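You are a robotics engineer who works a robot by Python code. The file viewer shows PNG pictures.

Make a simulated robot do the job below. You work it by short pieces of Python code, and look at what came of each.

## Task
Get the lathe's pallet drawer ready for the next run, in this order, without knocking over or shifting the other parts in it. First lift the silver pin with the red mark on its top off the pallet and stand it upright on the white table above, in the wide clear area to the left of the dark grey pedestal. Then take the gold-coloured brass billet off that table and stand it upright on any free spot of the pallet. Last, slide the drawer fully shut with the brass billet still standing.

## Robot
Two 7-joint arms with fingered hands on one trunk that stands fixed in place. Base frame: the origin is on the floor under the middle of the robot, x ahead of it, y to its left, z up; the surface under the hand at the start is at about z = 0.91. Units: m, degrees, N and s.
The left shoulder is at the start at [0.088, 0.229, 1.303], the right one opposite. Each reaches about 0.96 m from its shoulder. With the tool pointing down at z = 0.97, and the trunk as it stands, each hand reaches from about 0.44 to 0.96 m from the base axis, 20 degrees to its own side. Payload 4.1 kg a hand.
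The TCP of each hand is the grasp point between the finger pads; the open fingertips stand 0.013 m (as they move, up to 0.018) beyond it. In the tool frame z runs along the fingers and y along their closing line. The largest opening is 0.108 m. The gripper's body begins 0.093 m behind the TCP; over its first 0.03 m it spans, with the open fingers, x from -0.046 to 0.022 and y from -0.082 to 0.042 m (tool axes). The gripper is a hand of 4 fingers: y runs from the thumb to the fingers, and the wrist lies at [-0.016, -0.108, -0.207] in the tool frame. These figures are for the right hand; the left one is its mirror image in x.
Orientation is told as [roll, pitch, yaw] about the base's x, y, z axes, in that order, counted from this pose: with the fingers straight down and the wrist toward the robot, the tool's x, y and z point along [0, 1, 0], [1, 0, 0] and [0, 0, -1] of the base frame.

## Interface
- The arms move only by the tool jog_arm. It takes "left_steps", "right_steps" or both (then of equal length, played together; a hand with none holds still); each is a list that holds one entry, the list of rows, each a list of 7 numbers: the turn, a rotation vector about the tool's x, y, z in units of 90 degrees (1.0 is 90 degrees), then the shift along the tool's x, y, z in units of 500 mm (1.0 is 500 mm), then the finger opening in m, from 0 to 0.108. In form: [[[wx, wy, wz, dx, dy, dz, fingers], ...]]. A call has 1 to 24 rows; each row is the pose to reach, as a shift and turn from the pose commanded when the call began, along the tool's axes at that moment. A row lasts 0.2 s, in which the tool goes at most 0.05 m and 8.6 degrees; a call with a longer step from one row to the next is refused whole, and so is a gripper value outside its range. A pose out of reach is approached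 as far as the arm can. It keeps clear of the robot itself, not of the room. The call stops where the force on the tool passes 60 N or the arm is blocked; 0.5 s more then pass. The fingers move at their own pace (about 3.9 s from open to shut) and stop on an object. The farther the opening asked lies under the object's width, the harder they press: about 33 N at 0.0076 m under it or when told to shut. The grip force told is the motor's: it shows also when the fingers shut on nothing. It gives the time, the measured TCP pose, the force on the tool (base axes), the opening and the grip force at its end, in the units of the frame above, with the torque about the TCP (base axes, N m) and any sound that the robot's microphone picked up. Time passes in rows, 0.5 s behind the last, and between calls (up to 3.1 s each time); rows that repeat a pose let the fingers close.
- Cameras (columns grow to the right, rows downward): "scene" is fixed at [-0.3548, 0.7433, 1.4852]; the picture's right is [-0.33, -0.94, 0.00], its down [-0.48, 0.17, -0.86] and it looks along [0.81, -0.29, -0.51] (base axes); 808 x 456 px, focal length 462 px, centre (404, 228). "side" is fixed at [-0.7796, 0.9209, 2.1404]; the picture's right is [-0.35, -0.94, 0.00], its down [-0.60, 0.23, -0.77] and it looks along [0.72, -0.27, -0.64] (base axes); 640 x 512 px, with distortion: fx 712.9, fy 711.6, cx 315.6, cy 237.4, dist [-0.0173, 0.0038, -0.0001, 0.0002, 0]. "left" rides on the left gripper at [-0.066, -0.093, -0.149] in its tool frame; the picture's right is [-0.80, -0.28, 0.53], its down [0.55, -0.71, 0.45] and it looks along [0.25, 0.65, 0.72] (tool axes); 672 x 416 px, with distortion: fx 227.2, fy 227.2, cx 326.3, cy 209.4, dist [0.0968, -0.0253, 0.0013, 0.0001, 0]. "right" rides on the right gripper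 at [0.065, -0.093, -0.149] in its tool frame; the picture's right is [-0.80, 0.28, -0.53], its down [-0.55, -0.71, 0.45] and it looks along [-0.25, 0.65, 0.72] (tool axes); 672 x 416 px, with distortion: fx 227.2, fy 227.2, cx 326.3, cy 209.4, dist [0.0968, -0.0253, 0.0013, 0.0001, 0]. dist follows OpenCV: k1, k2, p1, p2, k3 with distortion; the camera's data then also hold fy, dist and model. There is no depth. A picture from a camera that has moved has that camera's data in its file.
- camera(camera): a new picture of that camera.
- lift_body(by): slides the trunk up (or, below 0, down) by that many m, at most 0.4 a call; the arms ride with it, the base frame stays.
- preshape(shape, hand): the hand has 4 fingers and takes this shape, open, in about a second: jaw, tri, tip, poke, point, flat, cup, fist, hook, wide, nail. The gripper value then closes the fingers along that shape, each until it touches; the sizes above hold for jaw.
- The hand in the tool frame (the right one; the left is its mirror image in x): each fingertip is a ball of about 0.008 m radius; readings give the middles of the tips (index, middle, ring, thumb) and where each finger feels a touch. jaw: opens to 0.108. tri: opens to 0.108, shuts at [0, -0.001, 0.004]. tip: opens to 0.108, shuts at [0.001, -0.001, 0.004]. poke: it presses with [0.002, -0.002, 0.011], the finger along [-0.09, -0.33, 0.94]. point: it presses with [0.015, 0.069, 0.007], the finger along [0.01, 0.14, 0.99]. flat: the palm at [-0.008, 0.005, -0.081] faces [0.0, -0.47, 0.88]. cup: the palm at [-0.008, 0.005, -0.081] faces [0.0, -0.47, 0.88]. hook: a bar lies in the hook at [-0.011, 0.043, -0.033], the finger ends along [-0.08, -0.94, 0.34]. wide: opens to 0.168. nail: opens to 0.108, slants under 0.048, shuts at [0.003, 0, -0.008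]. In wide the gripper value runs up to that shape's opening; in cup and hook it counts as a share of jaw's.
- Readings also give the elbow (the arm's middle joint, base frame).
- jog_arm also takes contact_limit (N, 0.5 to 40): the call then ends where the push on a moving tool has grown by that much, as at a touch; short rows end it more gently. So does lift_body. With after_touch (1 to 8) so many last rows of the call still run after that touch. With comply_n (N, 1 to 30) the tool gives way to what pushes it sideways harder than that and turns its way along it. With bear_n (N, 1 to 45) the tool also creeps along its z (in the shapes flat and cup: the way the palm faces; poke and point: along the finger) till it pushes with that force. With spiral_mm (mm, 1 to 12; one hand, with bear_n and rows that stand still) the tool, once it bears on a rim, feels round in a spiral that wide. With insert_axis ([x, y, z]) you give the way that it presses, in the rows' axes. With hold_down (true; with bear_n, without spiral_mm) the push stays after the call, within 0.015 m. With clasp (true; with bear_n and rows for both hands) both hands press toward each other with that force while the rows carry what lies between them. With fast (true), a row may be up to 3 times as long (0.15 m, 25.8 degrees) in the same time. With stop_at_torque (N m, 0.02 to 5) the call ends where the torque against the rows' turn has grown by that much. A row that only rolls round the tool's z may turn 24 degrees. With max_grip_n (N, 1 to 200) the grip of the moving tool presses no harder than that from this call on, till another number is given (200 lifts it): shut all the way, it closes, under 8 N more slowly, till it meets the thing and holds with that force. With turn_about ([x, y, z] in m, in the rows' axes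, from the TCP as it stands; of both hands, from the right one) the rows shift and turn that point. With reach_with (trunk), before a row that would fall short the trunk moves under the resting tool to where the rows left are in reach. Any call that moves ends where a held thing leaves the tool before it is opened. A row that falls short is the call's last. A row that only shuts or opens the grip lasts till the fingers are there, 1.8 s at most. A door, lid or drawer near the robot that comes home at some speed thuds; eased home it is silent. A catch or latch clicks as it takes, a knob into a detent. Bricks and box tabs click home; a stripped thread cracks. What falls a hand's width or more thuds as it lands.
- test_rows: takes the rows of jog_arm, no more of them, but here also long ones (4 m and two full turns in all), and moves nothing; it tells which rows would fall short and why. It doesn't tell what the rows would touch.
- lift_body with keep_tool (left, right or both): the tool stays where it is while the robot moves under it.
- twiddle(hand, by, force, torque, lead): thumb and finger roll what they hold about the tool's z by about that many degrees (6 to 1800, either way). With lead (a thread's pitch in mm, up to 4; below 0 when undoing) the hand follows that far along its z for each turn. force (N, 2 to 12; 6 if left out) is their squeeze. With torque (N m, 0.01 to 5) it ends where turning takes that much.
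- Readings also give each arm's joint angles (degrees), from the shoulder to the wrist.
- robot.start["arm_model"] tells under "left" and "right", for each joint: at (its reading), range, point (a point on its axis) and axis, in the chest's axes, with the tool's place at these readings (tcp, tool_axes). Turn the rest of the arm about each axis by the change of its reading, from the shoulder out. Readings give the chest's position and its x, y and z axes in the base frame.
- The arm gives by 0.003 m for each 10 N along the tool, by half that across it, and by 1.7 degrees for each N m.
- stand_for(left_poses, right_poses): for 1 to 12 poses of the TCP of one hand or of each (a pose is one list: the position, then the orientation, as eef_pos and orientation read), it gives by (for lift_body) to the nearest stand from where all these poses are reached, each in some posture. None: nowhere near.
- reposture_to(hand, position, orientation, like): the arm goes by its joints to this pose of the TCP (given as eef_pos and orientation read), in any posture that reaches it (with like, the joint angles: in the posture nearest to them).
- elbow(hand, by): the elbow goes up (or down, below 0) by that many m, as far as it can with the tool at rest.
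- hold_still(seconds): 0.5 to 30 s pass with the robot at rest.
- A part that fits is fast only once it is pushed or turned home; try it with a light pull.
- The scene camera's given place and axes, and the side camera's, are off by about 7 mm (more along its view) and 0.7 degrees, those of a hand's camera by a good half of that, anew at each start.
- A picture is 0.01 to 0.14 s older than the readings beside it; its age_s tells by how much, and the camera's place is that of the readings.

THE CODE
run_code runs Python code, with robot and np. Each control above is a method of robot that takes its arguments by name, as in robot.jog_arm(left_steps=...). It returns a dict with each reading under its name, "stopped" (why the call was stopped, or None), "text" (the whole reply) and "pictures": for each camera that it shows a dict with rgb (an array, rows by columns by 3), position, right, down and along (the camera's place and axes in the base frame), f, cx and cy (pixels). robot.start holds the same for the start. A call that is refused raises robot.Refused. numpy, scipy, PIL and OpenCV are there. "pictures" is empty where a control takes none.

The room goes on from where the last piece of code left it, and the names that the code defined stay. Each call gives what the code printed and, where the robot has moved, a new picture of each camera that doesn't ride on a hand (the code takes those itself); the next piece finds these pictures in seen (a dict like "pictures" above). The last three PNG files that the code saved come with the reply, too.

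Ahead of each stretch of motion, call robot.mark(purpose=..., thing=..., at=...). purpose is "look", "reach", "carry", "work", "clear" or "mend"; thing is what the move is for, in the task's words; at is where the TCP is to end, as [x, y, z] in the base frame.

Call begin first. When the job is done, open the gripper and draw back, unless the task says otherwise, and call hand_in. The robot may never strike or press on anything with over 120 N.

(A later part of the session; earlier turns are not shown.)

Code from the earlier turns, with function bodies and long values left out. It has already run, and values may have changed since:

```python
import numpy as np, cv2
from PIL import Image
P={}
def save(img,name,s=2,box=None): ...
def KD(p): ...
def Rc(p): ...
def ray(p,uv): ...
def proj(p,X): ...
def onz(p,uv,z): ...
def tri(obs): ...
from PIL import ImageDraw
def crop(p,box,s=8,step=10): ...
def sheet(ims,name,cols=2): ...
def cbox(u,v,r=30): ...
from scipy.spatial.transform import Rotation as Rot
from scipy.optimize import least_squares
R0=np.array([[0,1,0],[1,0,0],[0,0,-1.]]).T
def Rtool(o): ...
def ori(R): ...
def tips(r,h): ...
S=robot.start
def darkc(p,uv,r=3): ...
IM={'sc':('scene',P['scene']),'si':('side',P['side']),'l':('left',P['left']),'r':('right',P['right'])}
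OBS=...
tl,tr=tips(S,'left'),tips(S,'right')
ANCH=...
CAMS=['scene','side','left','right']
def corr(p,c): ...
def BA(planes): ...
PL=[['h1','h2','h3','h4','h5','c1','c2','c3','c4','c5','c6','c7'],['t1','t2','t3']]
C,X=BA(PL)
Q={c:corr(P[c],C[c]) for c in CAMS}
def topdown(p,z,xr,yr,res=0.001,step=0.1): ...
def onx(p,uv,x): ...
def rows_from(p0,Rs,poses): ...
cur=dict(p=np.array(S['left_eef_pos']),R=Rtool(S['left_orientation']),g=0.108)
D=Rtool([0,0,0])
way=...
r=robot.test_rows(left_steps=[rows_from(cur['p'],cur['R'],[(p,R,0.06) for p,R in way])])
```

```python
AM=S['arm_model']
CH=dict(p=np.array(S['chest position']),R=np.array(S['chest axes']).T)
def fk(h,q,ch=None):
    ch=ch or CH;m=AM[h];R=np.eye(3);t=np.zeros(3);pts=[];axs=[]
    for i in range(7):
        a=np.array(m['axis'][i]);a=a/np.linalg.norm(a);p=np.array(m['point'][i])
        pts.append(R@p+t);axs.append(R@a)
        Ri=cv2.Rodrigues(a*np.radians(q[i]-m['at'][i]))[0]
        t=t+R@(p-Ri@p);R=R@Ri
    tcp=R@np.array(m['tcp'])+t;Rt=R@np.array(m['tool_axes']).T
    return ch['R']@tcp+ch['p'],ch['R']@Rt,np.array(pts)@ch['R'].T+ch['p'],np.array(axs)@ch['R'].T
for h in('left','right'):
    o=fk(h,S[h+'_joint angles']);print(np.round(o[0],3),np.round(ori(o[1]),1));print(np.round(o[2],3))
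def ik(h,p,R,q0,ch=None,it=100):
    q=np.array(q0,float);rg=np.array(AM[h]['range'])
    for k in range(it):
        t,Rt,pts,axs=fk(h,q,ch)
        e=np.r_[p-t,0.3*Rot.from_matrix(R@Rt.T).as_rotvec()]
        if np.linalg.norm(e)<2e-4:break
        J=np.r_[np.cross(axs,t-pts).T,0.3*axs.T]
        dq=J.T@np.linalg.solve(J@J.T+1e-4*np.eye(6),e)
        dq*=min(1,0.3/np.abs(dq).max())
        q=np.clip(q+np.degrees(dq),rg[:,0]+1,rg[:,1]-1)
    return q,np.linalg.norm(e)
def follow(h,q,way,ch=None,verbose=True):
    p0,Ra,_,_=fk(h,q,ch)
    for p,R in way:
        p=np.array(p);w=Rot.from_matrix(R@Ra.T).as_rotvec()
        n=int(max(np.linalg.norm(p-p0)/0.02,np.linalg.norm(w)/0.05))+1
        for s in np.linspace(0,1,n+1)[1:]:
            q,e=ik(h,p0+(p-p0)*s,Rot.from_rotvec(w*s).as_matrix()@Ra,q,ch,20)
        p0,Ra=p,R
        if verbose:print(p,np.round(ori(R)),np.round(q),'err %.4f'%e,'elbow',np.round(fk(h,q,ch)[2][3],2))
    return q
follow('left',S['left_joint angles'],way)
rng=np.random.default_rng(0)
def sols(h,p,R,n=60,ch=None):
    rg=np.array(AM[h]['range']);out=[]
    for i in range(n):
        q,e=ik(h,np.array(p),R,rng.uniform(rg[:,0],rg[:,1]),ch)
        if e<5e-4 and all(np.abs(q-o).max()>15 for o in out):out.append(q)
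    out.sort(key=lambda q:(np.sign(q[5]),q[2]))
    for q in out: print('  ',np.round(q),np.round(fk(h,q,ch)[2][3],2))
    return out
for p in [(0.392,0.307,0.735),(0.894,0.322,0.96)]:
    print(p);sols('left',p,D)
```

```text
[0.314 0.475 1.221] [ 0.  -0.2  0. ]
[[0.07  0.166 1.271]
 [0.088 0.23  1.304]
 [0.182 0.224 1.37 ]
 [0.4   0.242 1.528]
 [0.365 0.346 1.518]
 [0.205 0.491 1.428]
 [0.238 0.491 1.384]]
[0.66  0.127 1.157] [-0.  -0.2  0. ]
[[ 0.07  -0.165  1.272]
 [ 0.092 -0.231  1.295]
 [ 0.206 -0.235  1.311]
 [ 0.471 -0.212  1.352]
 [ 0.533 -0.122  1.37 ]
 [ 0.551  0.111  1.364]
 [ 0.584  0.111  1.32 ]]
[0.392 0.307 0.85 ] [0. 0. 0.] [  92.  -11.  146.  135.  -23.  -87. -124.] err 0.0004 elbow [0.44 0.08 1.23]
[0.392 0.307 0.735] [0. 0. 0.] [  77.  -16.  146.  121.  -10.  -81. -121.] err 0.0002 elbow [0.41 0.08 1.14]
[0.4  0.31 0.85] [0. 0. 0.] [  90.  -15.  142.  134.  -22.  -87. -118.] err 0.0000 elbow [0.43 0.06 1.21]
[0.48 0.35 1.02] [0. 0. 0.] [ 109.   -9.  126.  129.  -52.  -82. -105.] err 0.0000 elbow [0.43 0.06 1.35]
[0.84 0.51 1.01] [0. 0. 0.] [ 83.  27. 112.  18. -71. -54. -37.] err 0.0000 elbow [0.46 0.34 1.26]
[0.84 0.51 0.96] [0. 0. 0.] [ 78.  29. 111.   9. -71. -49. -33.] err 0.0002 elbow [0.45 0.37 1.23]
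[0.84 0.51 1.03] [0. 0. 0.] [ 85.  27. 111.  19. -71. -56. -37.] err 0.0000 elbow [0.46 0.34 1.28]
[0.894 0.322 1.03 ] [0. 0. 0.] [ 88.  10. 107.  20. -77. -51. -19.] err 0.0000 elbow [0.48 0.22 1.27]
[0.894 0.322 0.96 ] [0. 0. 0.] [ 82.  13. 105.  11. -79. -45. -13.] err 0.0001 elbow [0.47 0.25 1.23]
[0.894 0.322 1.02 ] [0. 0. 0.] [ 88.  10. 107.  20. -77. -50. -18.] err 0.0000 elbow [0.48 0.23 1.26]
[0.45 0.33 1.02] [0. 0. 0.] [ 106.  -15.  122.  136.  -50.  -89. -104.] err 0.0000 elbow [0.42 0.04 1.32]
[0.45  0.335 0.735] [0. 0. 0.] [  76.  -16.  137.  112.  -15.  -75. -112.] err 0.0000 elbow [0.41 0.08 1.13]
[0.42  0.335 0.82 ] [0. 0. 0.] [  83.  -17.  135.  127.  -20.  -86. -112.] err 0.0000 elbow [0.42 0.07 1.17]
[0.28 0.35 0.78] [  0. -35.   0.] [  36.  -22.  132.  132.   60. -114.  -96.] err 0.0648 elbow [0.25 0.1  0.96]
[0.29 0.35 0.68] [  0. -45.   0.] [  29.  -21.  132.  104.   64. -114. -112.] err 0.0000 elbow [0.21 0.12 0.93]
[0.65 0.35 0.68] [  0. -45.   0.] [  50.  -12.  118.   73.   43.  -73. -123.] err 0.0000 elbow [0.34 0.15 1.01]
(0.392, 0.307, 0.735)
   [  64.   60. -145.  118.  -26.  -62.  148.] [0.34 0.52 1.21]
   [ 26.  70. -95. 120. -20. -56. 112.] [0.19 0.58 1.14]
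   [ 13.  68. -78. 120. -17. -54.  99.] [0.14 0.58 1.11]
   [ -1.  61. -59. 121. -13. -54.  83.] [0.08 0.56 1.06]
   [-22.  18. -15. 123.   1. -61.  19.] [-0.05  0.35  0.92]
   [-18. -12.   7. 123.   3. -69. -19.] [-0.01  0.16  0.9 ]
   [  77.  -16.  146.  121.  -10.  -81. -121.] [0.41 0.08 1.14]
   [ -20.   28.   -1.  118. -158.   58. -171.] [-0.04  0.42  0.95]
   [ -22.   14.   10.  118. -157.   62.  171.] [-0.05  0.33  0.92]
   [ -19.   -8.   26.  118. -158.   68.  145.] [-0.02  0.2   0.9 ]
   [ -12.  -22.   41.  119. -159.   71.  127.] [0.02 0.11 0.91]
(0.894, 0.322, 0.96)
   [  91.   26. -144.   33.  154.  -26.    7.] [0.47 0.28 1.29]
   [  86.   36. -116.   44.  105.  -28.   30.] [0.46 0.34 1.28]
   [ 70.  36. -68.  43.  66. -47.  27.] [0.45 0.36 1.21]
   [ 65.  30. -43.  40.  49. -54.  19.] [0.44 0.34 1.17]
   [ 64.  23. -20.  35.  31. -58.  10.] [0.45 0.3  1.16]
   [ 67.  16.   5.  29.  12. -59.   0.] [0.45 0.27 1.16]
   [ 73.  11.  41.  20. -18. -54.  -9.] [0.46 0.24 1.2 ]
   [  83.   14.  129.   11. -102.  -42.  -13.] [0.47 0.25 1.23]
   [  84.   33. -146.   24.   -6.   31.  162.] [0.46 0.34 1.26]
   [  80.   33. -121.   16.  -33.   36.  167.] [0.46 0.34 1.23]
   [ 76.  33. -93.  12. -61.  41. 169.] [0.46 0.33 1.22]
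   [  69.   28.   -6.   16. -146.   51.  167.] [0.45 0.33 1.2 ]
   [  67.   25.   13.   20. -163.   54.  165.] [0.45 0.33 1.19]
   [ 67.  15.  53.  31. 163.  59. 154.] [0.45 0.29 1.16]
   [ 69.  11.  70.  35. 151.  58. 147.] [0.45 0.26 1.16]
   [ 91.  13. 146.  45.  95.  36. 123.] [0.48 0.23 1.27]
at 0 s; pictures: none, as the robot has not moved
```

```python
q0=np.array(S['left_joint angles'])
for tgt,seed in [((0.392,0.307,0.86),[13,68,-78,120,-17,-54,99]),((0.392,0.307,0.86),[-10,45,-40,120,-7,-54,55]),((0.40,0.35,0.92),[0,60,-55,120,-7,-54,75])]:
    q1,e=ik('left',np.array(tgt),D,seed);print(tgt,np.round(q1),e)
    for s in np.linspace(0,1,11):
        t,R,pts,_=fk('left',q0+(q1-q0)*s);print('  ',np.round(t,2),np.round(ori(R)),'elb',np.round(pts[3],2),'wr',np.round(pts[6],2))
q1,e=ik('left',np.array((0.392,0.307,0.86)),D,[13,68,-78,120,-17,-54,99])
follow('left',q1,way)
for yaw in (-30,-60,-90):
    Ry=Rtool([0,0,yaw]);print('yaw',yaw)
    w2=[((0.392,0.307,0.85),Ry),((0.392,0.307,0.735),Ry),((0.40,0.31,0.85),Ry),((0.48,0.38,1.02),Ry),((0.84,0.51,1.01),D),((0.84,0.51,0.96),D),((0.84,0.51,1.03),D),((0.894,0.322,1.03),D),((0.894,0.322,0.96),D),((0.894,0.322,1.02),D),((0.45,0.41,1.02),Ry),((0.45,0.335,0.735),Ry)]
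    follow('left',q0,w2)
    print(robot.test_rows(left_steps=[rows_from(cur['p'],cur['R'],[(p,R,0.06) for p,R in w2])])['text'])
```

```text
[0.4  0.24 1.53] wr [0.24 0.49 1.38]
   [0.26 0.56 1.23] [ 7. -0. 32.] elb [0.44 0.28 1.46] wr [0.2  0.51 1.39]
   [0.21 0.62 1.27] [ 15. -11.  57.] elb [0.45 0.33 1.38] wr [0.18 0.52 1.42]
   [0.18 0.66 1.35] [ 20. -31.  71.] elb [0.45 0.37 1.31] wr [0.18 0.51 1.45]
   [0.2  0.66 1.44] [ 25. -52.  71.] elb [0.43 0.41 1.24] wr [0.2  0.49 1.48]
   [0.28 0.63 1.51] [ 45. -69.  46.] elb [0.39 0.44 1.17] wr [0.25 0.46 1.49]
   [0.4  0.58 1.51] [ 79. -69.  -3.] elb [0.34 0.47 1.11] wr [0.32 0.42 1.46]
   [0.52 0.51 1.42] [ 75. -58. -20.] elb [0.27 0.5  1.07] wr [0.38 0.39 1.39]
   [0.58 0.44 1.25] [ 50. -45. -17.] elb [0.2  0.52 1.04] wr [0.41 0.37 1.28]
   [0.54 0.37 1.04] [ 22. -26.  -9.] elb [0.11 0.54 1.03] wr [0.39 0.34 1.15]
   [0.39 0.31 0.86] [-0. -0.  0.] elb [0.03 0.55 1.04] wr [0.32 0.32 1.02]
(0.4, 0.35, 0.92) [ -1.  86. -45. 143.   8. -58.  83.] 0.025757453456878406
   [0.31 0.47 1.22] [ 0. -0.  0.] elb [0.4  0.24 1.53] wr [0.24 0.49 1.38]
   [0.25 0.57 1.23] [ 5. -2. 38.] elb [0.43 0.3  1.47] wr [0.18 0.52 1.39]
   [0.17 0.64 1.29] [ 11. -16.  68.] elb [0.44 0.36 1.41] wr [0.14 0.52 1.43]
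   [0.11 0.67 1.4 ] [  8. -40.  90.] elb [0.43 0.41 1.35] wr [0.12 0.51 1.47]
   [0.11 0.65 1.53] [ -5. -67. 109.] elb [0.4  0.46 1.29] wr [0.14 0.47 1.52]
   [0.19 0.58 1.64] [-139.  -85. -127.] elb [0.36 0.51 1.25] wr [0.19 0.42 1.55]
   [0.34 0.5  1.65] [153. -68. -79.] elb [0.31 0.54 1.21] wr [0.28 0.38 1.53]
   [0.5  0.42 1.55] [113. -58. -65.] elb [0.26 0.57 1.19] wr [0.36 0.35 1.46]
   [0.59 0.37 1.35] [ 66. -49. -42.] elb [0.2  0.6  1.19] wr [0.41 0.34 1.35]
   [0.56 0.36 1.11] [ 25. -30. -18.] elb [0.14 0.61 1.2 ] wr [0.41 0.35 1.21]
   [0.41 0.37 0.91] [2. 0. 2.] elb [0.09 0.62 1.22] wr [0.33 0.38 1.08]
[0.392 0.307 0.85 ] [0. 0. 0.] [ 18.  79. -76. 139.  -7. -62.  96.] err 0.0002 elbow [0.15 0.61 1.18]
[0.392 0.307 0.735] [0. 0. 0.] [ 13.  68. -78. 120. -17. -54.  99.] err 0.0000 elbow [0.14 0.58 1.11]
[0.4  0.31 0.85] [0. 0. 0.] [ 19.  79. -76. 138.  -6. -61.  95.] err 0.0000 elbow [0.15 0.61 1.18]
[0.48 0.35 1.02] [0. 0. 0.] [ 42.  97. -68. 143.  32. -56.  83.] err 0.0217 elbow [0.16 0.61 1.33]
[0.84 0.51 1.01] [0. 0. 0.] [ 69.  55. -69.  49.  84. -46.   9.] err 0.0001 elbow [0.39 0.47 1.25]
[0.84 0.51 0.96] [0. 0. 0.] [ 66.  51. -69.  44.  85. -43.   6.] err 0.0000 elbow [0.4  0.46 1.22]
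[0.84 0.51 1.03] [0. 0. 0.] [ 71.  56. -69.  50.  84. -48.  10.] err 0.0000 elbow [0.39 0.47 1.26]
[0.894 0.322 1.03 ] [0. 0. 0.] [ 77.  42. -74.  50.  72. -50.  31.] err 0.0000 elbow [0.45 0.38 1.26]
[0.894 0.322 0.96 ] [0. 0. 0.] [ 73.  37. -75.  44.  71. -44.  29.] err 0.0000 elbow [0.45 0.36 1.22]
[0.894 0.322 1.02 ] [0. 0. 0.] [ 76.  41. -75.  50.  72. -49.  31.] err 0.0002 elbow [0.45 0.38 1.25]
[0.45 0.33 1.02] [0. 0. 0.] [ 45.  99. -75. 143.  27. -58.  89.] err 0.0836 elbow [0.15 0.61 1.34]
[0.45  0.335 0.735] [0. 0. 0.] [ 23.  70. -83. 114. -11. -47. 102.] err 0.0000 elbow [0.18 0.58 1.13]
[0.42  0.335 0.82 ] [0. 0. 0.] [ 25.  80. -83. 130.  -8. -54. 101.] err 0.0000 elbow [0.17 0.61 1.19]
[0.28 0.35 0.78] [  0. -35.   0.] [ -8.  72. -81. 111. -82. -72. 140.] err 0.0000 elbow [0.04 0.59 1.13]
[0.29 0.35 0.68] [  0. -45.   0.] [ -6.  56. -81.  82. -92. -78. 154.] err 0.0000 elbow [0.04 0.54 1.03]
[0.65 0.35 0.68] [  0. -45.   0.] [ 25.  42. -76.  52. -83. -49. 165.] err 0.0000 elbow [0.24 0.46 1.01]
yaw -30
[0.392 0.307 0.85 ] [  0.   0. -30.] [  91.    0.  146.  125.  -42.  -94. -152.] err 0.0002 elbow [0.46 0.15 1.25]
[0.392 0.307 0.735] [  0.   0. -30.] [  77.   -5.  146.  112.  -29.  -90. -147.] err 0.0002 elbow [0.44 0.14 1.15]
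[0.4  0.31 0.85] [  0.   0. -30.] [  89.   -5.  141.  125.  -40.  -97. -146.] err 0.0000 elbow [0.45 0.12 1.22]
[0.48 0.38 1.02] [  0.   0. -30.] [ 104.    3.  124.  117.  -63.  -98. -130.] err 0.0000 elbow [0.46 0.15 1.35]
[0.84 0.51 1.01] [0. 0. 0.] [ 83.  27. 111.  18. -70. -54. -37.] err 0.0000 elbow [0.46 0.34 1.26]
[0.84 0.51 0.96] [0. 0. 0.] [ 78.  29. 110.   9. -70. -49. -33.] err 0.0002 elbow [0.45 0.37 1.23]
[0.84 0.51 1.03] [0. 0. 0.] [ 85.  27. 111.  19. -71. -56. -37.] err 0.0000 elbow [0.46 0.34 1.28]
[0.894 0.322 1.03 ] [0. 0. 0.] [ 88.  10. 106.  20. -77. -51. -19.] err 0.0000 elbow [0.48 0.22 1.27]
[0.894 0.322 0.96 ] [0. 0. 0.] [ 82.  13. 104.  11. -78. -45. -13.] err 0.0001 elbow [0.47 0.25 1.23]
[0.894 0.322 1.02 ] [0. 0. 0.] [ 87.  10. 106.  20. -77. -51. -18.] err 0.0000 elbow [0.48 0.23 1.26]
[0.45 0.41 1.02] [  0.   0. -30.] [  98.    6.  119.  118.  -63. -105. -134.] err 0.0000 elbow [0.47 0.18 1.32]
[0.45  0.335 0.735] [  0.   0. -30.] [  77.   -4.  140.  103.  -32.  -86. -138.] err 0.0000 elbow [0.44 0.15 1.15]
every row is in reach
left fingertips at the last pose, as now bent (base frame): [[0.498, 0.297, 0.733], [0.508, 0.313, 0.733], [0.518, 0.328, 0.737], [0.401, 0.372, 0.735]]
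yaw -60
[0.392 0.307 0.85 ] [  0.   0. -60.] [  91.    4.  146.  114.  -62.  -93. -170.] err 0.0002 elbow [0.47 0.17 1.26]
[0.392 0.307 0.735] [  0.   0. -60.] [  77.   -0.  146.  101.  -50.  -90. -167.] err 0.0001 elbow [0.45 0.17 1.16]
[0.4  0.31 0.85] [  0.   0. -60.] [  89.   -0.  141.  113.  -59.  -97. -166.] err 0.0000 elbow [0.46 0.15 1.24]
[0.48 0.38 1.02] [  0.   0. -60.] [ 104.    8.  127.  105.  -77. -103. -151.] err 0.0000 elbow [0.47 0.18 1.35]
[0.84 0.51 1.01] [0. 0. 0.] [ 84.  27. 115.  17. -74. -54. -37.] err 0.0000 elbow [0.46 0.34 1.27]
[0.84 0.51 0.96] [0. 0. 0.] [ 78.  29. 114.   9. -74. -49. -33.] err 0.0002 elbow [0.45 0.37 1.23]
[0.84 0.51 1.03] [0. 0. 0.] [ 85.  27. 114.  19. -74. -55. -37.] err 0.0000 elbow [0.46 0.34 1.28]
[0.894 0.322 1.03 ] [0. 0. 0.] [ 89.  11. 110.  20. -80. -51. -19.] err 0.0000 elbow [0.48 0.23 1.27]
[0.894 0.322 0.96 ] [0. 0. 0.] [ 82.  13. 108.  11. -82. -44. -13.] err 0.0001 elbow [0.47 0.25 1.23]
[0.894 0.322 1.02 ] [0. 0. 0.] [ 88.  11. 110.  20. -80. -50. -18.] err 0.0000 elbow [0.48 0.23 1.26]
[0.45 0.41 1.02] [  0.   0. -60.] [  99.   10.  122.  106.  -77. -109. -155.] err 0.0000 elbow [0.47 0.2  1.33]
[0.45  0.335 0.735] [  0.   0. -60.] [  76.    1.  140.   91.  -51.  -89. -157.] err 0.0000 elbow [0.45 0.18 1.16]
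every row is in reach
left fingertips at the last pose, as now bent (base frame): [[0.473, 0.278, 0.733], [0.489, 0.287, 0.733], [0.505, 0.295, 0.737], [0.426, 0.391, 0.735]]
yaw -90
[0.392 0.307 0.85 ] [  0.   0. -90.] [  75.  -15.  117.  107.  -60. -114. -171.] err 0.0209 elbow [0.41 0.09 1.14]
[0.392 0.307 0.735] [  0.   0. -90.] [  64.  -15.  117.   94.  -49. -107. -169.] err 0.0000 elbow [0.39 0.11 1.08]
[0.4  0.31 0.85] [  0.   0. -90.] [  75.  -14.  117.  106.  -60. -114. -171.] err 0.0149 elbow [0.42 0.1  1.14]
[0.48 0.38 1.02] [  0.   0. -90.] [  97.    4.  120.   94.  -85. -114. -169.] err 0.0002 elbow [0.47 0.17 1.3 ]
[0.84 0.51 1.01] [0. 0. 0.] [ 83.  27. 111.  18. -71. -54. -37.] err 0.0001 elbow [0.46 0.34 1.26]
[0.84 0.51 0.96] [0. 0. 0.] [ 78.  29. 110.   9. -71. -49. -33.] err 0.0002 elbow [0.45 0.37 1.23]
[0.84 0.51 1.03] [0. 0. 0.] [ 85.  27. 111.  19. -71. -56. -37.] err 0.0000 elbow [0.46 0.34 1.28]
[0.894 0.322 1.03 ] [0. 0. 0.] [ 88.  10. 106.  20. -77. -51. -19.] err 0.0000 elbow [0.48 0.22 1.27]
[0.894 0.322 0.96 ] [0. 0. 0.] [ 82.  13. 104.  11. -78. -45. -13.] err 0.0001 elbow [0.47 0.25 1.23]
[0.894 0.322 1.02 ] [0. 0. 0.] [ 88.  10. 106.  20. -77. -50. -18.] err 0.0000 elbow [0.48 0.23 1.26]
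[0.45 0.41 1.02] [  0.   0. -90.] [  95.    8.  120.   96.  -88. -114. -171.] err 0.0219 elbow [0.47 0.2  1.3 ]
[0.45  0.335 0.735] [  0.   0. -90.] [  70.   -6.  125.   81.  -57.  -99. -166.] err 0.0000 elbow [0.42 0.16 1.11]
left hand would fall short: row 1, 2, 3, 4, 8 (row 1: joint 6, 7 at its end (1 is at the shoulder); short by 0.06 m and 14.0 degrees; another posture of the arm reaches the last pose; with reach_with the robot looks for a place from which the rows are in reach)
left fingertips at the last pose, as now bent (base frame): [[0.441, 0.274, 0.733], [0.46, 0.274, 0.733], [0.478, 0.273, 0.737], [0.457, 0.396, 0.735]]
at 0 s; pictures: scene, side
```

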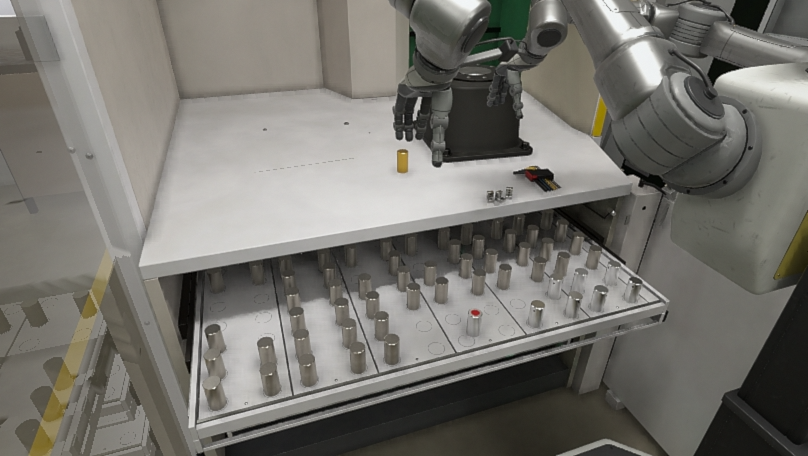

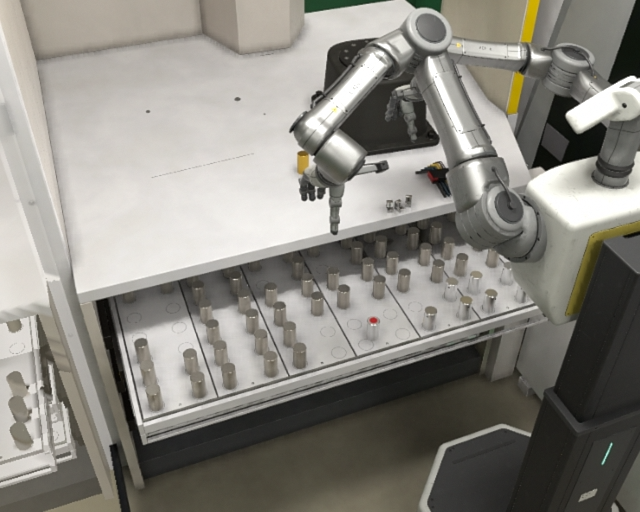

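```python
Ry=Rtool([0,0,-40])
w2=[((0.392,0.307,0.85),Ry),((0.392,0.307,0.735),Ry),((0.40,0.31,0.85),Ry),((0.48,0.38,1.02),Ry),((0.84,0.51,1.01),D),((0.84,0.51,0.96),D),((0.84,0.51,1.03),D),((0.894,0.322,1.03),D),((0.894,0.322,0.96),D),((0.894,0.322,1.02),D),((0.45,0.41,1.02),Ry),((0.451,0.335,0.735),Ry),((0.44,0.34,0.80),Ry)]
tipo=np.array([0,0.04,0.004])
for y in (0.36,0.45):
  for pitch in (-20,-35,-50):
    for yaw in (0,-20,-40):
        Rp=Rtool([0,pitch,yaw]);o=Rp@tipo
        w3=w2+[(np.array((0.30,y,0.77))-o,Rp),(np.array((0.295,y,0.677))-o,Rp),(np.array((0.5,y,0.677))-o,Rp),(np.array((0.68,y,0.677))-o,Rp)]
        t=robot.test_rows(left_steps=[rows_from(cur['p'],cur['R'],[(p,R,0.06) for p,R in w3])])['text']
        print(y,pitch,yaw,t.split('\n')[0][:170])
```

```text
0.36 -20 0 left hand would fall short: row 14, 15 (row 14: joint 3, 6 at its end (1 is at the shoulder); short by 0.073 m and 18.0 degrees; another posture of the arm reaches the la
0.36 -20 -20 left hand would fall short: row 14, 15, 16 (row 14: joint 3, 6 at its end (1 is at the shoulder); short by 0.072 m and 11.0 degrees; another posture of the arm reaches th
0.36 -20 -40 left hand would fall short: row 14, 15, 16 (row 14: joint 3, 6, 7 at its end (1 is at the shoulder); short by 0.056 m and 6.0 degrees; another posture of the arm reaches 
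0.36 -35 0 left hand would fall short: row 14, 15, 16 (row 14: joint 3, 6 at its end (1 is at the shoulder); short by 0.103 m and 30.0 degrees; another posture of the arm reaches th
0.36 -35 -20 left hand would fall short: row 14, 15, 16 (row 14: joint 3, 6 at its end (1 is at the shoulder); short by 0.1 m and 22.0 degrees; another posture of the arm reaches the 
0.36 -35 -40 left hand would fall short: row 14, 15, 16 (row 14: joint 3, 6 at its end (1 is at the shoulder); short by 0.092 m and 18.0 degrees; another posture of the arm reaches th
0.36 -50 0 left hand would fall short: row 14, 15, 16 (row 14: joint 3, 6 at its end (1 is at the shoulder); short by 0.116 m and 41.0 degrees; another posture of the arm reaches th
0.36 -50 -20 left hand would fall short: row 14, 15, 16, 17 (row 14: joint 3, 6 at its end (1 is at the shoulder); short by 0.116 m and 35.0 degrees; another posture of the arm reache
0.36 -50 -40 left hand would fall short: row 14, 15, 16, 17 (row 14: joint 3, 6 at its end (1 is at the shoulder); short by 0.11 m and 32.0 degrees; the last pose is in reach with the
0.45 -20 0 left hand would fall short: row 14, 15 (row 14: joint 3, 6 at its end (1 is at the shoulder); short by 0.078 m and 16.0 degrees; another posture of the arm reaches the la
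0.45 -20 -20 left hand would fall short: row 14, 15, 16 (row 14: joint 3, 6 at its end (1 is at the shoulder); short by 0.071 m and 10.0 degrees; another posture of the arm reaches th
0.45 -20 -40 left hand would fall short: row 14, 15, 17 (row 14: joint 3, 6, 7 at its end (1 is at the shoulder); short by 0.045 m and 5.0 degrees; another posture of the arm reaches 
0.45 -35 0 left hand would fall short: row 14, 15, 16 (row 14: joint 3, 6 at its end (1 is at the shoulder); short by 0.113 m and 28.0 degrees; another posture of the arm reaches th
0.45 -35 -20 left hand would fall short: row 14, 15, 16 (row 14: joint 3, 6 at its end (1 is at the shoulder); short by 0.113 m and 21.0 degrees; another posture of the arm reaches th
0.45 -35 -40 left hand would fall short: row 14, 15, 16, 17 (row 14: joint 3, 6 at its end (1 is at the shoulder); short by 0.103 m and 17.0 degrees; the last pose is in reach with th
0.45 -50 0 left hand would fall short: row 14, 15, 16 (row 14: joint 3, 6 at its end (1 is at the shoulder); short by 0.133 m and 40.0 degrees; another posture of the arm reaches th
0.45 -50 -20 left hand would fall short: row 14, 15, 16, 17 (row 14: joint 3, 6 at its end (1 is at the shoulder); short by 0.133 m and 34.0 degrees; the last pose is in reach with th
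0.45 -50 -40 left hand would fall short: row 14, 15, 16, 17 (row 14: joint 3, 6 at its end (1 is at the shoulder); short by 0.129 m and 31.0 degrees; the last pose is in reach with th
at 0 s; pictures: scene, side
```

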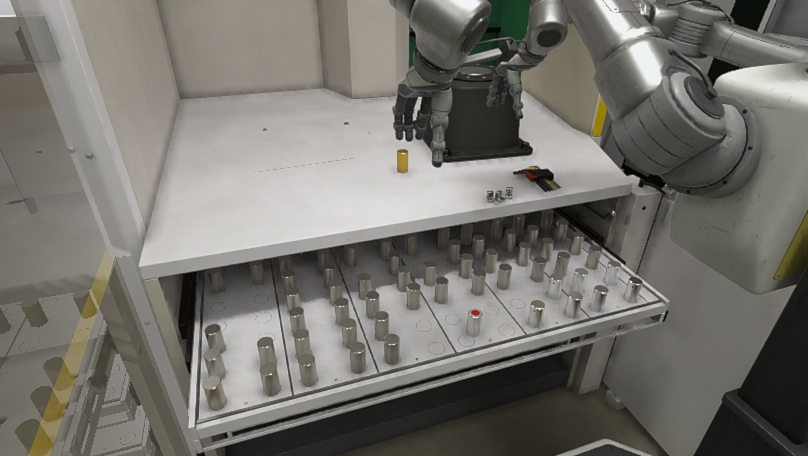

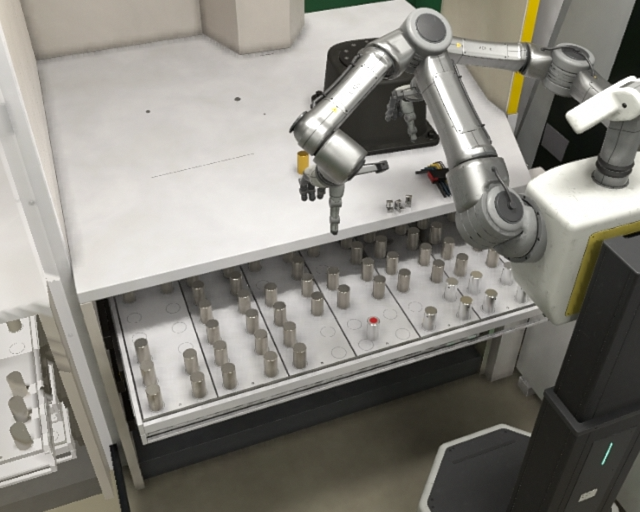

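```python
qa=follow('left',q0,w2[:7],verbose=False);print(np.round(qa))
for seed in ([70,36,-68,43,66,-47,27],[65,30,-43,40,49,-54,19],[64,23,-20,35,31,-58,10]):
    q1,e=ik('left',np.array((0.885,0.33,1.05)),D,seed);print(np.round(q1))
    for s in np.linspace(0,1,7):
        t,R,pts,_=fk('left',qa+(q1-qa)*s);print('  ',np.round(t,2),np.round(ori(R)),'elb',np.round(pts[3],2))
    Rp=Rtool([0,-40,0]);R2=Rtool([0,0,-30])
    follow('left',q1,[((0.894,0.322,0.96),D),((0.894,0.322,1.0),D),((0.50,0.37,1.0),R2),((0.46,0.35,0.92),R2),((0.451,0.335,0.735),R2),((0.44,0.34,0.80),R2),((0.27,0.37,0.76),Rp),((0.26,0.37,0.65),Rp),((0.65,0.37,0.65),Rp)])
tipo=np.array([0,0.008,0.004])
for yaw in (-15,-30):
  for pe in (-20,-35):
    Ra=Rtool([0,0,yaw]);Rp=Rtool([0,pe,yaw]);y=0.42
    w3=w2+[(np.array((0.30,y,0.78))-Ra@tipo,Ra),(np.array((0.295,y,0.677))-Ra@tipo,Ra),(np.array((0.68,y,0.677))-Rp@tipo,Rp)]
    t=robot.test_rows(left_steps=[rows_from(cur['p'],cur['R'],[(p,R,0.06) for p,R in w3])])['text']
    print(yaw,pe,t.split('\n')[0][:170])
```

```text
[ 85.  27. 112.  19. -72. -56. -37.]
[ 74.  44. -66.  54.  67. -55.  30.]
   [0.84 0.51 1.03] [ 0. -0.  0.] elb [0.46 0.34 1.28]
   [0.84 0.61 1.11] [ 2. -8. 15.] elb [0.46 0.35 1.29]
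   [0.85 0.64 1.23] [  2. -21.  22.] elb [0.45 0.36 1.29]
   [0.89 0.6  1.32] [  2. -30.  20.] elb [0.45 0.37 1.29]
   [0.93 0.5  1.33] [  3. -31.  10.] elb [0.45 0.38 1.29]
   [0.94 0.38 1.23] [  3. -21.   1.] elb [0.45 0.38 1.27]
   [0.88 0.33 1.05] [ 0. -0.  0.] elb [0.44 0.4  1.25]
[0.894 0.322 0.96 ] [0. 0. 0.] [ 70.  36. -68.  43.  66. -47.  27.] err 0.0000 elbow [0.45 0.36 1.21]
[0.894 0.322 1.   ] [0. 0. 0.] [ 73.  39. -67.  47.  66. -50.  29.] err 0.0001 elbow [0.44 0.37 1.23]
[0.5  0.37 1.  ] [  0.   0. -30.] [ 38.  99. -63. 134.  56. -31.  36.] err 0.0000 elbow [0.15 0.61 1.33]
[0.46 0.35 0.92] [  0.   0. -30.] [ 23.  92. -63. 134.  29. -30.  51.] err 0.0000 elbow [0.14 0.62 1.28]
[0.451 0.335 0.735] [  0.   0. -30.] [ 11.  69. -63. 112.  10. -25.  50.] err 0.0000 elbow [0.14 0.58 1.11]
[0.44 0.34 0.8 ] [  0.   0. -30.] [ 11.  78. -62. 122.  13. -28.  53.] err 0.0000 elbow [0.13 0.61 1.17]
[0.27 0.37 0.76] [  0. -40.   0.] [-49.   4.   5. 105. -38.  25.  44.] err 0.0000 elbow [-0.21  0.24  1.  ]
[0.26 0.37 0.65] [  0. -40.   0.] [-40.   0.   9.  82. -33.  39.  32.] err 0.0000 elbow [-0.15  0.22  0.96]
[0.65 0.37 0.65] [  0. -40.   0.] [  9.   5.  12.  51. -31.  20.  30.] err 0.0000 elbow [0.16 0.27 0.9 ]
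[ 67.  36. -40.  51.  49. -65.  22.]
   [0.84 0.51 1.03] [ 0. -0.  0.] elb [0.46 0.34 1.28]
   [0.83 0.59 1.07] [ 1. -4. 13.] elb [0.46 0.35 1.27]
   [0.84 0.62 1.14] [  1. -11.  20.] elb [0.46 0.36 1.27]
   [0.87 0.61 1.21] [  1. -18.  21.] elb [0.45 0.36 1.26]
   [0.9  0.53 1.23] [  1. -20.  15.] elb [0.45 0.36 1.25]
   [0.92 0.43 1.18] [  1. -15.   6.] elb [0.45 0.37 1.23]
   [0.88 0.33 1.05] [ 0. -0.  0.] elb [0.44 0.37 1.2 ]
[0.894 0.322 0.96 ] [0. 0. 0.] [ 65.  30. -43.  40.  49. -54.  19.] err 0.0000 elbow [0.44 0.34 1.17]
[0.894 0.322 1.   ] [0. 0. 0.] [ 67.  32. -42.  44.  49. -59.  20.] err 0.0001 elbow [0.44 0.35 1.19]
[0.5  0.37 1.  ] [  0.   0. -30.] [  5.  78. -13. 134.  64. -57.  20.] err 0.0000 elbow [0.12 0.61 1.19]
[0.46 0.35 0.92] [  0.   0. -30.] [ -4.  70. -18. 135.  48. -54.  21.] err 0.0000 elbow [0.08 0.6  1.13]
[0.451 0.335 0.735] [  0.   0. -30.] [ -6.  52. -31. 115.  32. -43.  11.] err 0.0000 elbow [0.06 0.53 1.02]
[0.44 0.34 0.8 ] [  0.   0. -30.] [ -8.  58. -27. 125.  35. -47.  15.] err 0.0000 elbow [0.05 0.56 1.06]
[0.27 0.37 0.76] [  0. -40.   0.] [-51.  16.  -7. 114.   6.  15.   6.] err 0.0000 elbow [-0.22  0.31  1.02]
[0.26 0.37 0.65] [  0. -40.   0.] [-42.  15. -11.  91.   9.  29.   2.] err 0.0000 elbow [-0.18  0.31  0.98]
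[0.65 0.37 0.65] [  0. -40.   0.] [ 6. 12. -5. 60. 14. 11. -1.] err 0.0000 elbow [0.15 0.31 0.9 ]
[ 65.  27. -17.  47.  31. -71.  12.]
   [0.84 0.51 1.03] [ 0. -0.  0.] elb [0.46 0.34 1.28]
   [0.83 0.56 1.05] [ 1. -1. 10.] elb [0.46 0.34 1.27]
   [0.83 0.59 1.08] [ 1. -4. 16.] elb [0.46 0.34 1.25]
   [0.85 0.57 1.12] [ 1. -9. 18.] elb [0.46 0.34 1.24]
   [0.88 0.52 1.14] [  1. -11.  14.] elb [0.46 0.34 1.22]
   [0.9  0.43 1.12] [ 1. -8.  8.] elb [0.45 0.33 1.2 ]
   [0.88 0.33 1.05] [ 0. -0.  0.] elb [0.45 0.33 1.17]
[0.894 0.322 0.96 ] [0. 0. 0.] [ 64.  23. -19.  35.  31. -58.  10.] err 0.0000 elbow [0.45 0.3  1.16]
[0.894 0.322 1.   ] [0. 0. 0.] [ 65.  24. -18.  40.  31. -64.  11.] err 0.0001 elbow [0.45 0.31 1.17]
[0.5  0.37 1.  ] [  0.   0. -30.] [  8.  40.  10. 133.  57. -97.   1.] err 0.0000 elbow [0.15 0.49 0.99]
[0.46 0.35 0.92] [  0.   0. -30.] [ -3.  34.   5. 135.  47. -89.  -4.] err 0.0000 elbow [0.08 0.46 0.95]
[0.451 0.335 0.735] [  0.   0. -30.] [-11.  24.  -5. 115.  35. -66. -21.] err 0.0000 elbow [0.02 0.39 0.92]
[0.44 0.34 0.8 ] [  0.   0. -30.] [-12.  27.  -2. 125.  38. -74. -15.] err 0.0000 elbow [0.02 0.41 0.93]
[0.27 0.37 0.76] [  0. -40.   0.] [-51.  30. -13. 123.  63.  16. -44.] err 0.0000 elbow [-0.22  0.39  1.06]
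[0.26 0.37 0.65] [  0. -40.   0.] [-39.  34. -28.  99.  56.  36. -33.] err 0.0000 elbow [-0.16  0.42  1.01]
[0.65 0.37 0.65] [  0. -40.   0.] [  5.  19. -11.  70.  69.   6. -47.] err 0.0001 elbow [0.14 0.36 0.91]
-15 -20 every row is in reach
-15 -35 every row is in reach
-30 -20 every row is in reach
-30 -35 every row is in reach
at 0 s; pictures: scene, side
```

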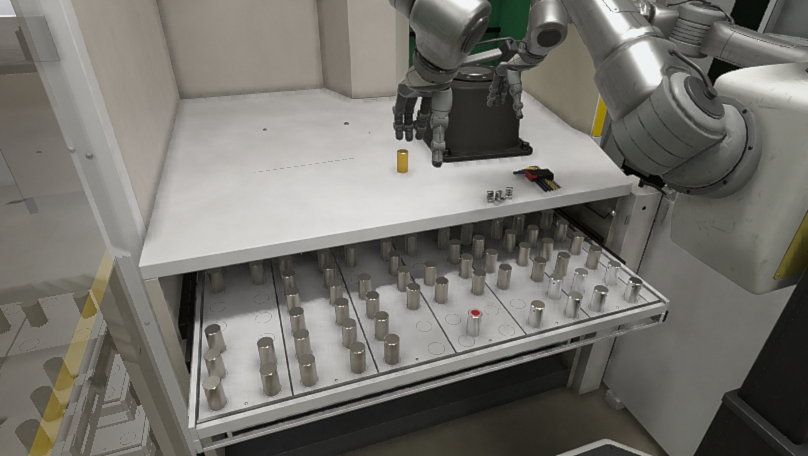

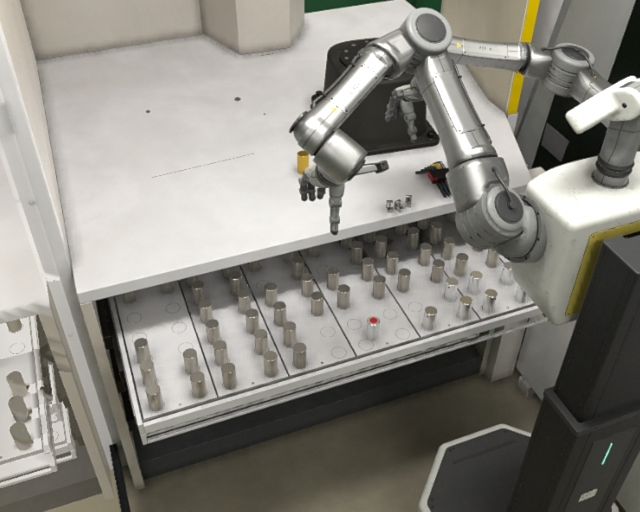

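```python
from scipy.ndimage import gaussian_filter1d
def plan(way,R=None,g=None,vmax=0.042,round_=0.03,rs=(0,1),gs=(0,1),nmin=3,start=None,ramp=0.25):
    st=start or cur
    pts=np.array([st['p']]+[np.array(w,float) for w in way]);R=st['R'] if R is None else R;g=st['g'] if g is None else g
    L=np.r_[0,np.cumsum(np.linalg.norm(np.diff(pts,axis=0),axis=1))]
    s=np.linspace(0,L[-1],800);d=np.stack([np.interp(s,L,pts[:,k]) for k in range(3)],1)
    if len(pts)>2 and round_>0:
        e=np.r_[2*d[0]-d[:0:-1],d,2*d[-1]-d[-2::-1]]
        d=gaussian_filter1d(e,round_/(s[1]-s[0]),axis=0)[799:1599]
    L=np.r_[0,np.cumsum(np.linalg.norm(np.diff(d,axis=0),axis=1))]
    w=Rot.from_matrix(R@st['R'].T).as_rotvec()
    n=max(nmin,int(np.ceil(L[-1]/vmax/(1-ramp))),int(np.ceil(np.degrees(np.linalg.norm(w))/7.5/(1-ramp)/(rs[1]-rs[0]))))
    t=(np.arange(n)+0.5)/n;v=np.clip(np.minimum(t,1-t)/ramp,0,1);u=np.cumsum(v)/v.sum()
    out=[]
    for ui in u:
        p=np.array([np.interp(ui*L[-1],L,d[:,k]) for k in range(3)])
        a=np.clip((ui-rs[0])/(rs[1]-rs[0]),0,1);b=np.clip((ui-gs[0])/(gs[1]-gs[0]),0,1)
        out.append((p,Rot.from_rotvec(w*a).as_matrix()@st['R'],st['g']+(g-st['g'])*b))
    return out
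def show(r):
    print('t',r['time_s'],'stopped',r['stopped'])
    for l in r['text'].split('\n'):
        if not l.startswith(('right_','time_s','chest axes')):print('  ',l)
def test(poses): print(len(poses),robot.test_rows(left_steps=[rows_from(cur['p'],cur['R'],poses)])['text'].split('\n')[0])
def go(poses,**kw):
    global last
    r=robot.jog_arm(left_steps=[rows_from(cur['p'],cur['R'],poses)],**kw);last=r
    if r['stopped']: cur.update(p=np.array(r['left_eef_pos']),R=Rtool(r['left_orientation']),g=poses[-1][2])
    else: cur.update(p=np.array(poses[-1][0]),R=poses[-1][1],g=poses[-1][2])
    show(r);return r
def cam(c):
    p=robot.camera(camera=c)['pictures'][c];return p
Ry=Rtool([0,0,-35])
ps=plan([(0.392,0.312,0.90),(0.392,0.3073,0.795)],Ry,0.07,gs=(0,0.6),rs=(0,0.8))
test(ps+[((0.392,0.3073,0.735),Ry,0.07)])
robot.mark(purpose='reach',thing='silver pin with the red mark',at=[0.392,0.307,0.735])
r=robot.preshape(shape='tri',hand='left');show(r)
r=go(ps)
L1=cam('left');r1=r
save(L1['rgb'],'left.png',2)
print('pin predicted',proj(corr(L1,C['left']),X['pin']))
```

```text
16 every row is in reach
t 0.9 stopped None
   left_eef_pos: [0.3187, 0.4752, 1.2179]
   left_orientation: [-0.1, 0.2, 0.0]
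   left_wrist_force: [0.3, -1.0, 0.0]
   left_wrist_torque: [0.01, 0.02, -0.02]
   left_grip_width: 0.1054
   left_grasp_force: 0.0
   left_shape: tri
   left_fingertips: [[-0.0098, 0.0612, 0.0039], [0.01, 0.0607, 0.0043], [0.0273, -0.0085, -0.0585], [0.0069, -0.0613, 0.002]]
   left_joint angles: [124.7, 24.2, 97.5, 127.9, -92.5, -96.3, -125.0]
   left_elbow: [0.3981, 0.244, 1.5285]
   trunk travel left (down, up): [-0.778, 0.162]
   chest position: [0.0057, 0.0025, 1.2712]
t 4.9 stopped None
   left_eef_pos: [0.3894, 0.3055, 0.795]
   left_orientation: [0.1, -0.1, -35.1]
   left_wrist_force: [-0.1, 0.4, 0.3]
   left_wrist_torque: [0.01, -0.02, 0.01]
   left_grip_width: 0.0697
   left_grasp_force: 0.0
   left_shape: tri
   left_fingertips: [[-0.0092, 0.0417, 0.0041], [0.0099, 0.0439, 0.0042], [0.0268, -0.0079, -0.0602], [0.0045, -0.0425, 0.0031]]
   left_joint angles: [84.1, -1.2, 146.8, 118.8, -39.2, -94.2, -154.9]
   left_elbow: [0.4558, 0.1509, 1.1987]
   left joints allow a turn about the tool's z of: [50.0, -30.0]
   trunk travel left (down, up): [-0.778, 0.162]
   chest position: [0.0063, 0.0011, 1.2701]
pin predicted [352.80176483 271.07469925]
at 5 s; pictures: scene, side, left.png
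```

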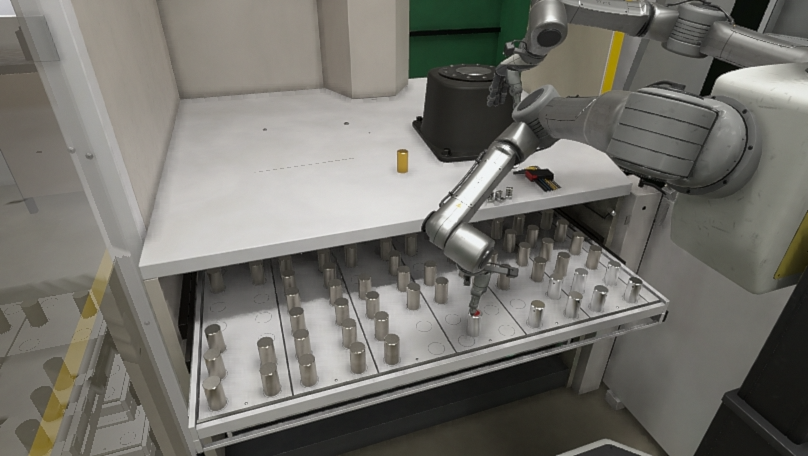

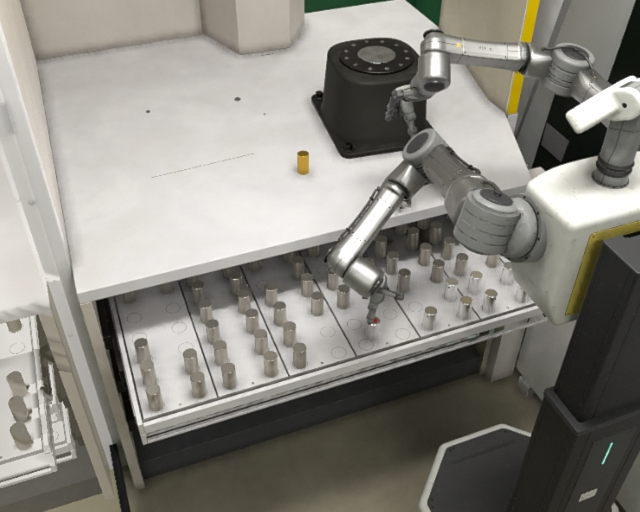

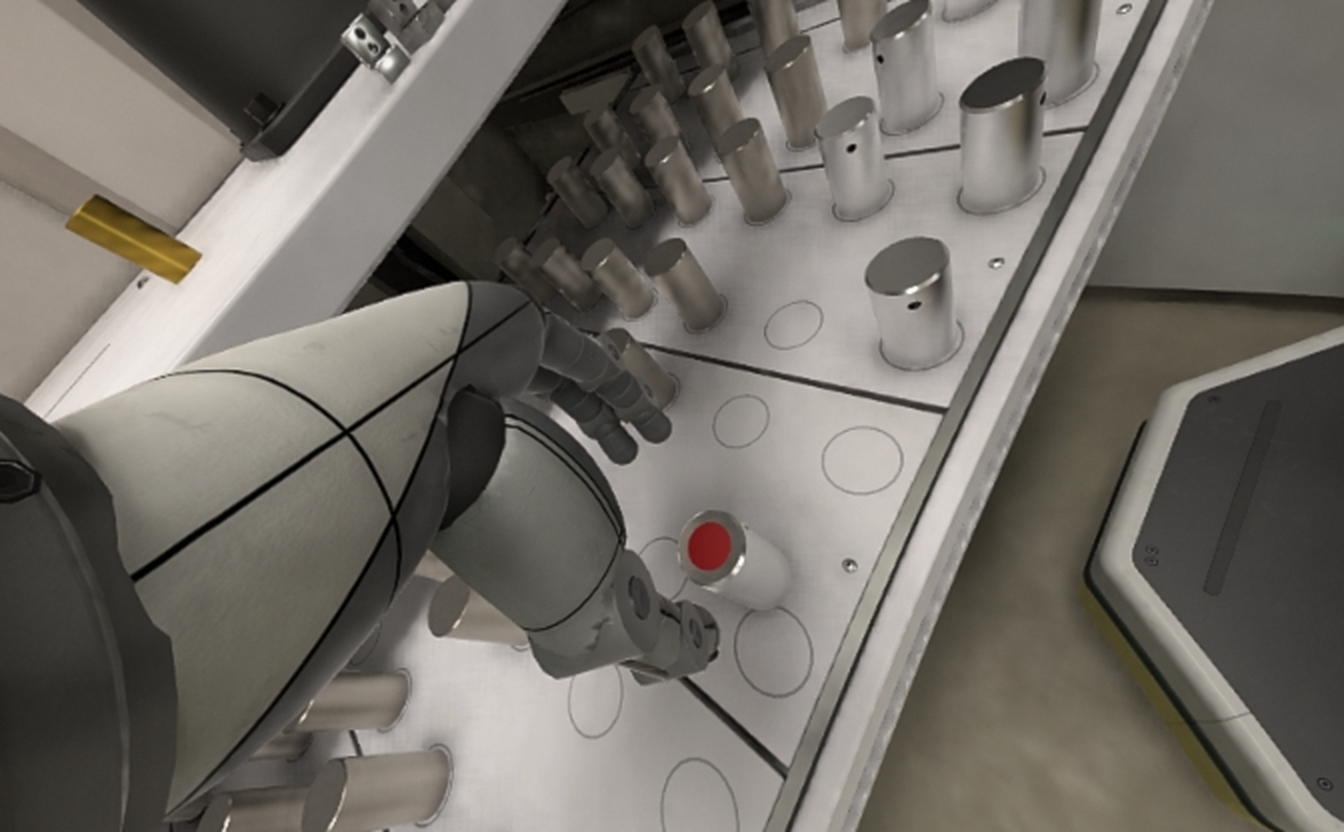

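```python
def redc(p,uv,r=25):
    a=np.asarray(p['rgb']).astype(float);u,v=map(int,uv);w=a[v-r:v+r,u-r:u+r]
    m=(w[...,0]-w[...,1])>50;yy,xx=np.nonzero(m);return (xx.mean()+u-r,yy.mean()+v-r)
def h2(u,v): return (u/2-0.25,v/2-0.25)
IM['l1']=('left',L1)
OBS['pin']['l1']=redc(L1,(354,272));print(OBS['pin'])
for n,uv in {'h4':(850,565),'h5':(996,263),'c5':(862,459.5),'c6':(741,421),'c7':(793.5,324.5),'c3':(773,651),'pE':(907,265),'btop':(81,210)}.items():
    OBS[n]['l1']=h2(*uv);print(n,np.round(proj(corr(L1,C['left']),X[n])-h2(*uv),1))
OBS['bbot']={'sc':(402,170.2),'l':(365.3,110),'r':(215.5,144.7)}
C,X=BA(PL)
Q={c:corr(P[c],C[c]) for c in CAMS}
print(np.round(proj(corr(L1,C['left']),tips(r1,'left')),1))
rr=robot.camera(camera='left');print(rr['text'])
print(L1['position'],rr['pictures']['left']['position'],redc(rr['pictures']['left'],(354,272)))
crop(L1,(280,180,440,360),6,10).save('a.png')
```

```text
{'sc': (474.8, 312.2), 'si': (372.9, 319.8), 'l': (491.6, 256.9), 'l1': (np.float64(354.215), np.float64(272.81))}
h4 [-2.6 -1.9]
h5 [-3.  0.]
c5 [-3.1 -0.9]
c6 [-1.6 -0.9]
c7 [-1.8  0.1]
c3 [-2.5 -3.2]
pE [-4.6  0.1]
btop [1.2 0.7]
pin [0.39   0.3105 0.7548] 0.24
btop [0.8911 0.3228 0.9783] 0.45
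h1 [0.3525 0.8479 0.6924] 0.26
h2 [0.3525 0.6597 0.692 ] 0.18
h3 [0.3527 0.4713 0.6918] 0.19
h4 [0.3523 0.2833 0.6917] 0.23
h5 [0.3522 0.0957 0.6912] 0.24
c1 [0.3688 0.4167 0.692 ] 0.09
c2 [0.449  0.4169 0.6918] 0.11
c3 [0.3684 0.3388 0.6917] 0.46
c4 [0.4483 0.3384 0.6918] 0.13
c5 [0.3685 0.2289 0.6918] 0.16
c6 [0.448  0.2287 0.6919] 0.21
c7 [0.448  0.1503 0.6919] 0.09
pA [0.3695 0.5264 0.7577] 0.21
pB [0.5255 0.3388 0.7601] 0.13
pC [0.5268 0.2294 0.7589] 0.15
pD [0.5266 0.4177 0.7588] 0.45
pE [0.3685 0.1502 0.7536] 0.44
t1 [1.4077 0.694  0.9183] 0.09
t2 [1.3784 0.3881 0.9188] 0.28
t3 [1.2503 0.33   0.918 ] 0.18
bbot [0.8917 0.3236 0.914 ] 0.25
anch sc [-0.3  0.2]
anch sc [-0.1  0.4]
anch sc [0.5 0.5]
anch sc [-0.1 -0.5]
anch si [0.4 0.3]
anch si [0.3 0.4]
anch si [0.7 0.2]
anch si [ 0.5 -0.6]
anch sc [-0.4 -0.4]
anch sc [ 0.1 -0.2]
anch si [-0.1 -0.9]
anch si [ 1.  -0.7]
scene [0.07 0.26 0.33] [-0.0039 -0.0079 -0.0034]
side [ 0.09 -0.19 -0.16] [ 0.0007 -0.0003 -0.0001]
left [-0.09 -0.2   0.15] [-0.0041  0.0012  0.0045]
right [ 0.16  0.05 -0.07] [-0.0016  0.0014 -0.0013]
[[331.5 212.5]
 [314.5 221.9]
 [252.9 257.1]
 [351.8 312.6]]
taken
[0.2764 0.3074 0.9454] [0.2764 0.3074 0.9454] (np.float64(354.21012658227846), np.float64(272.7392405063291))
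at 5 s; pictures: a.png
```

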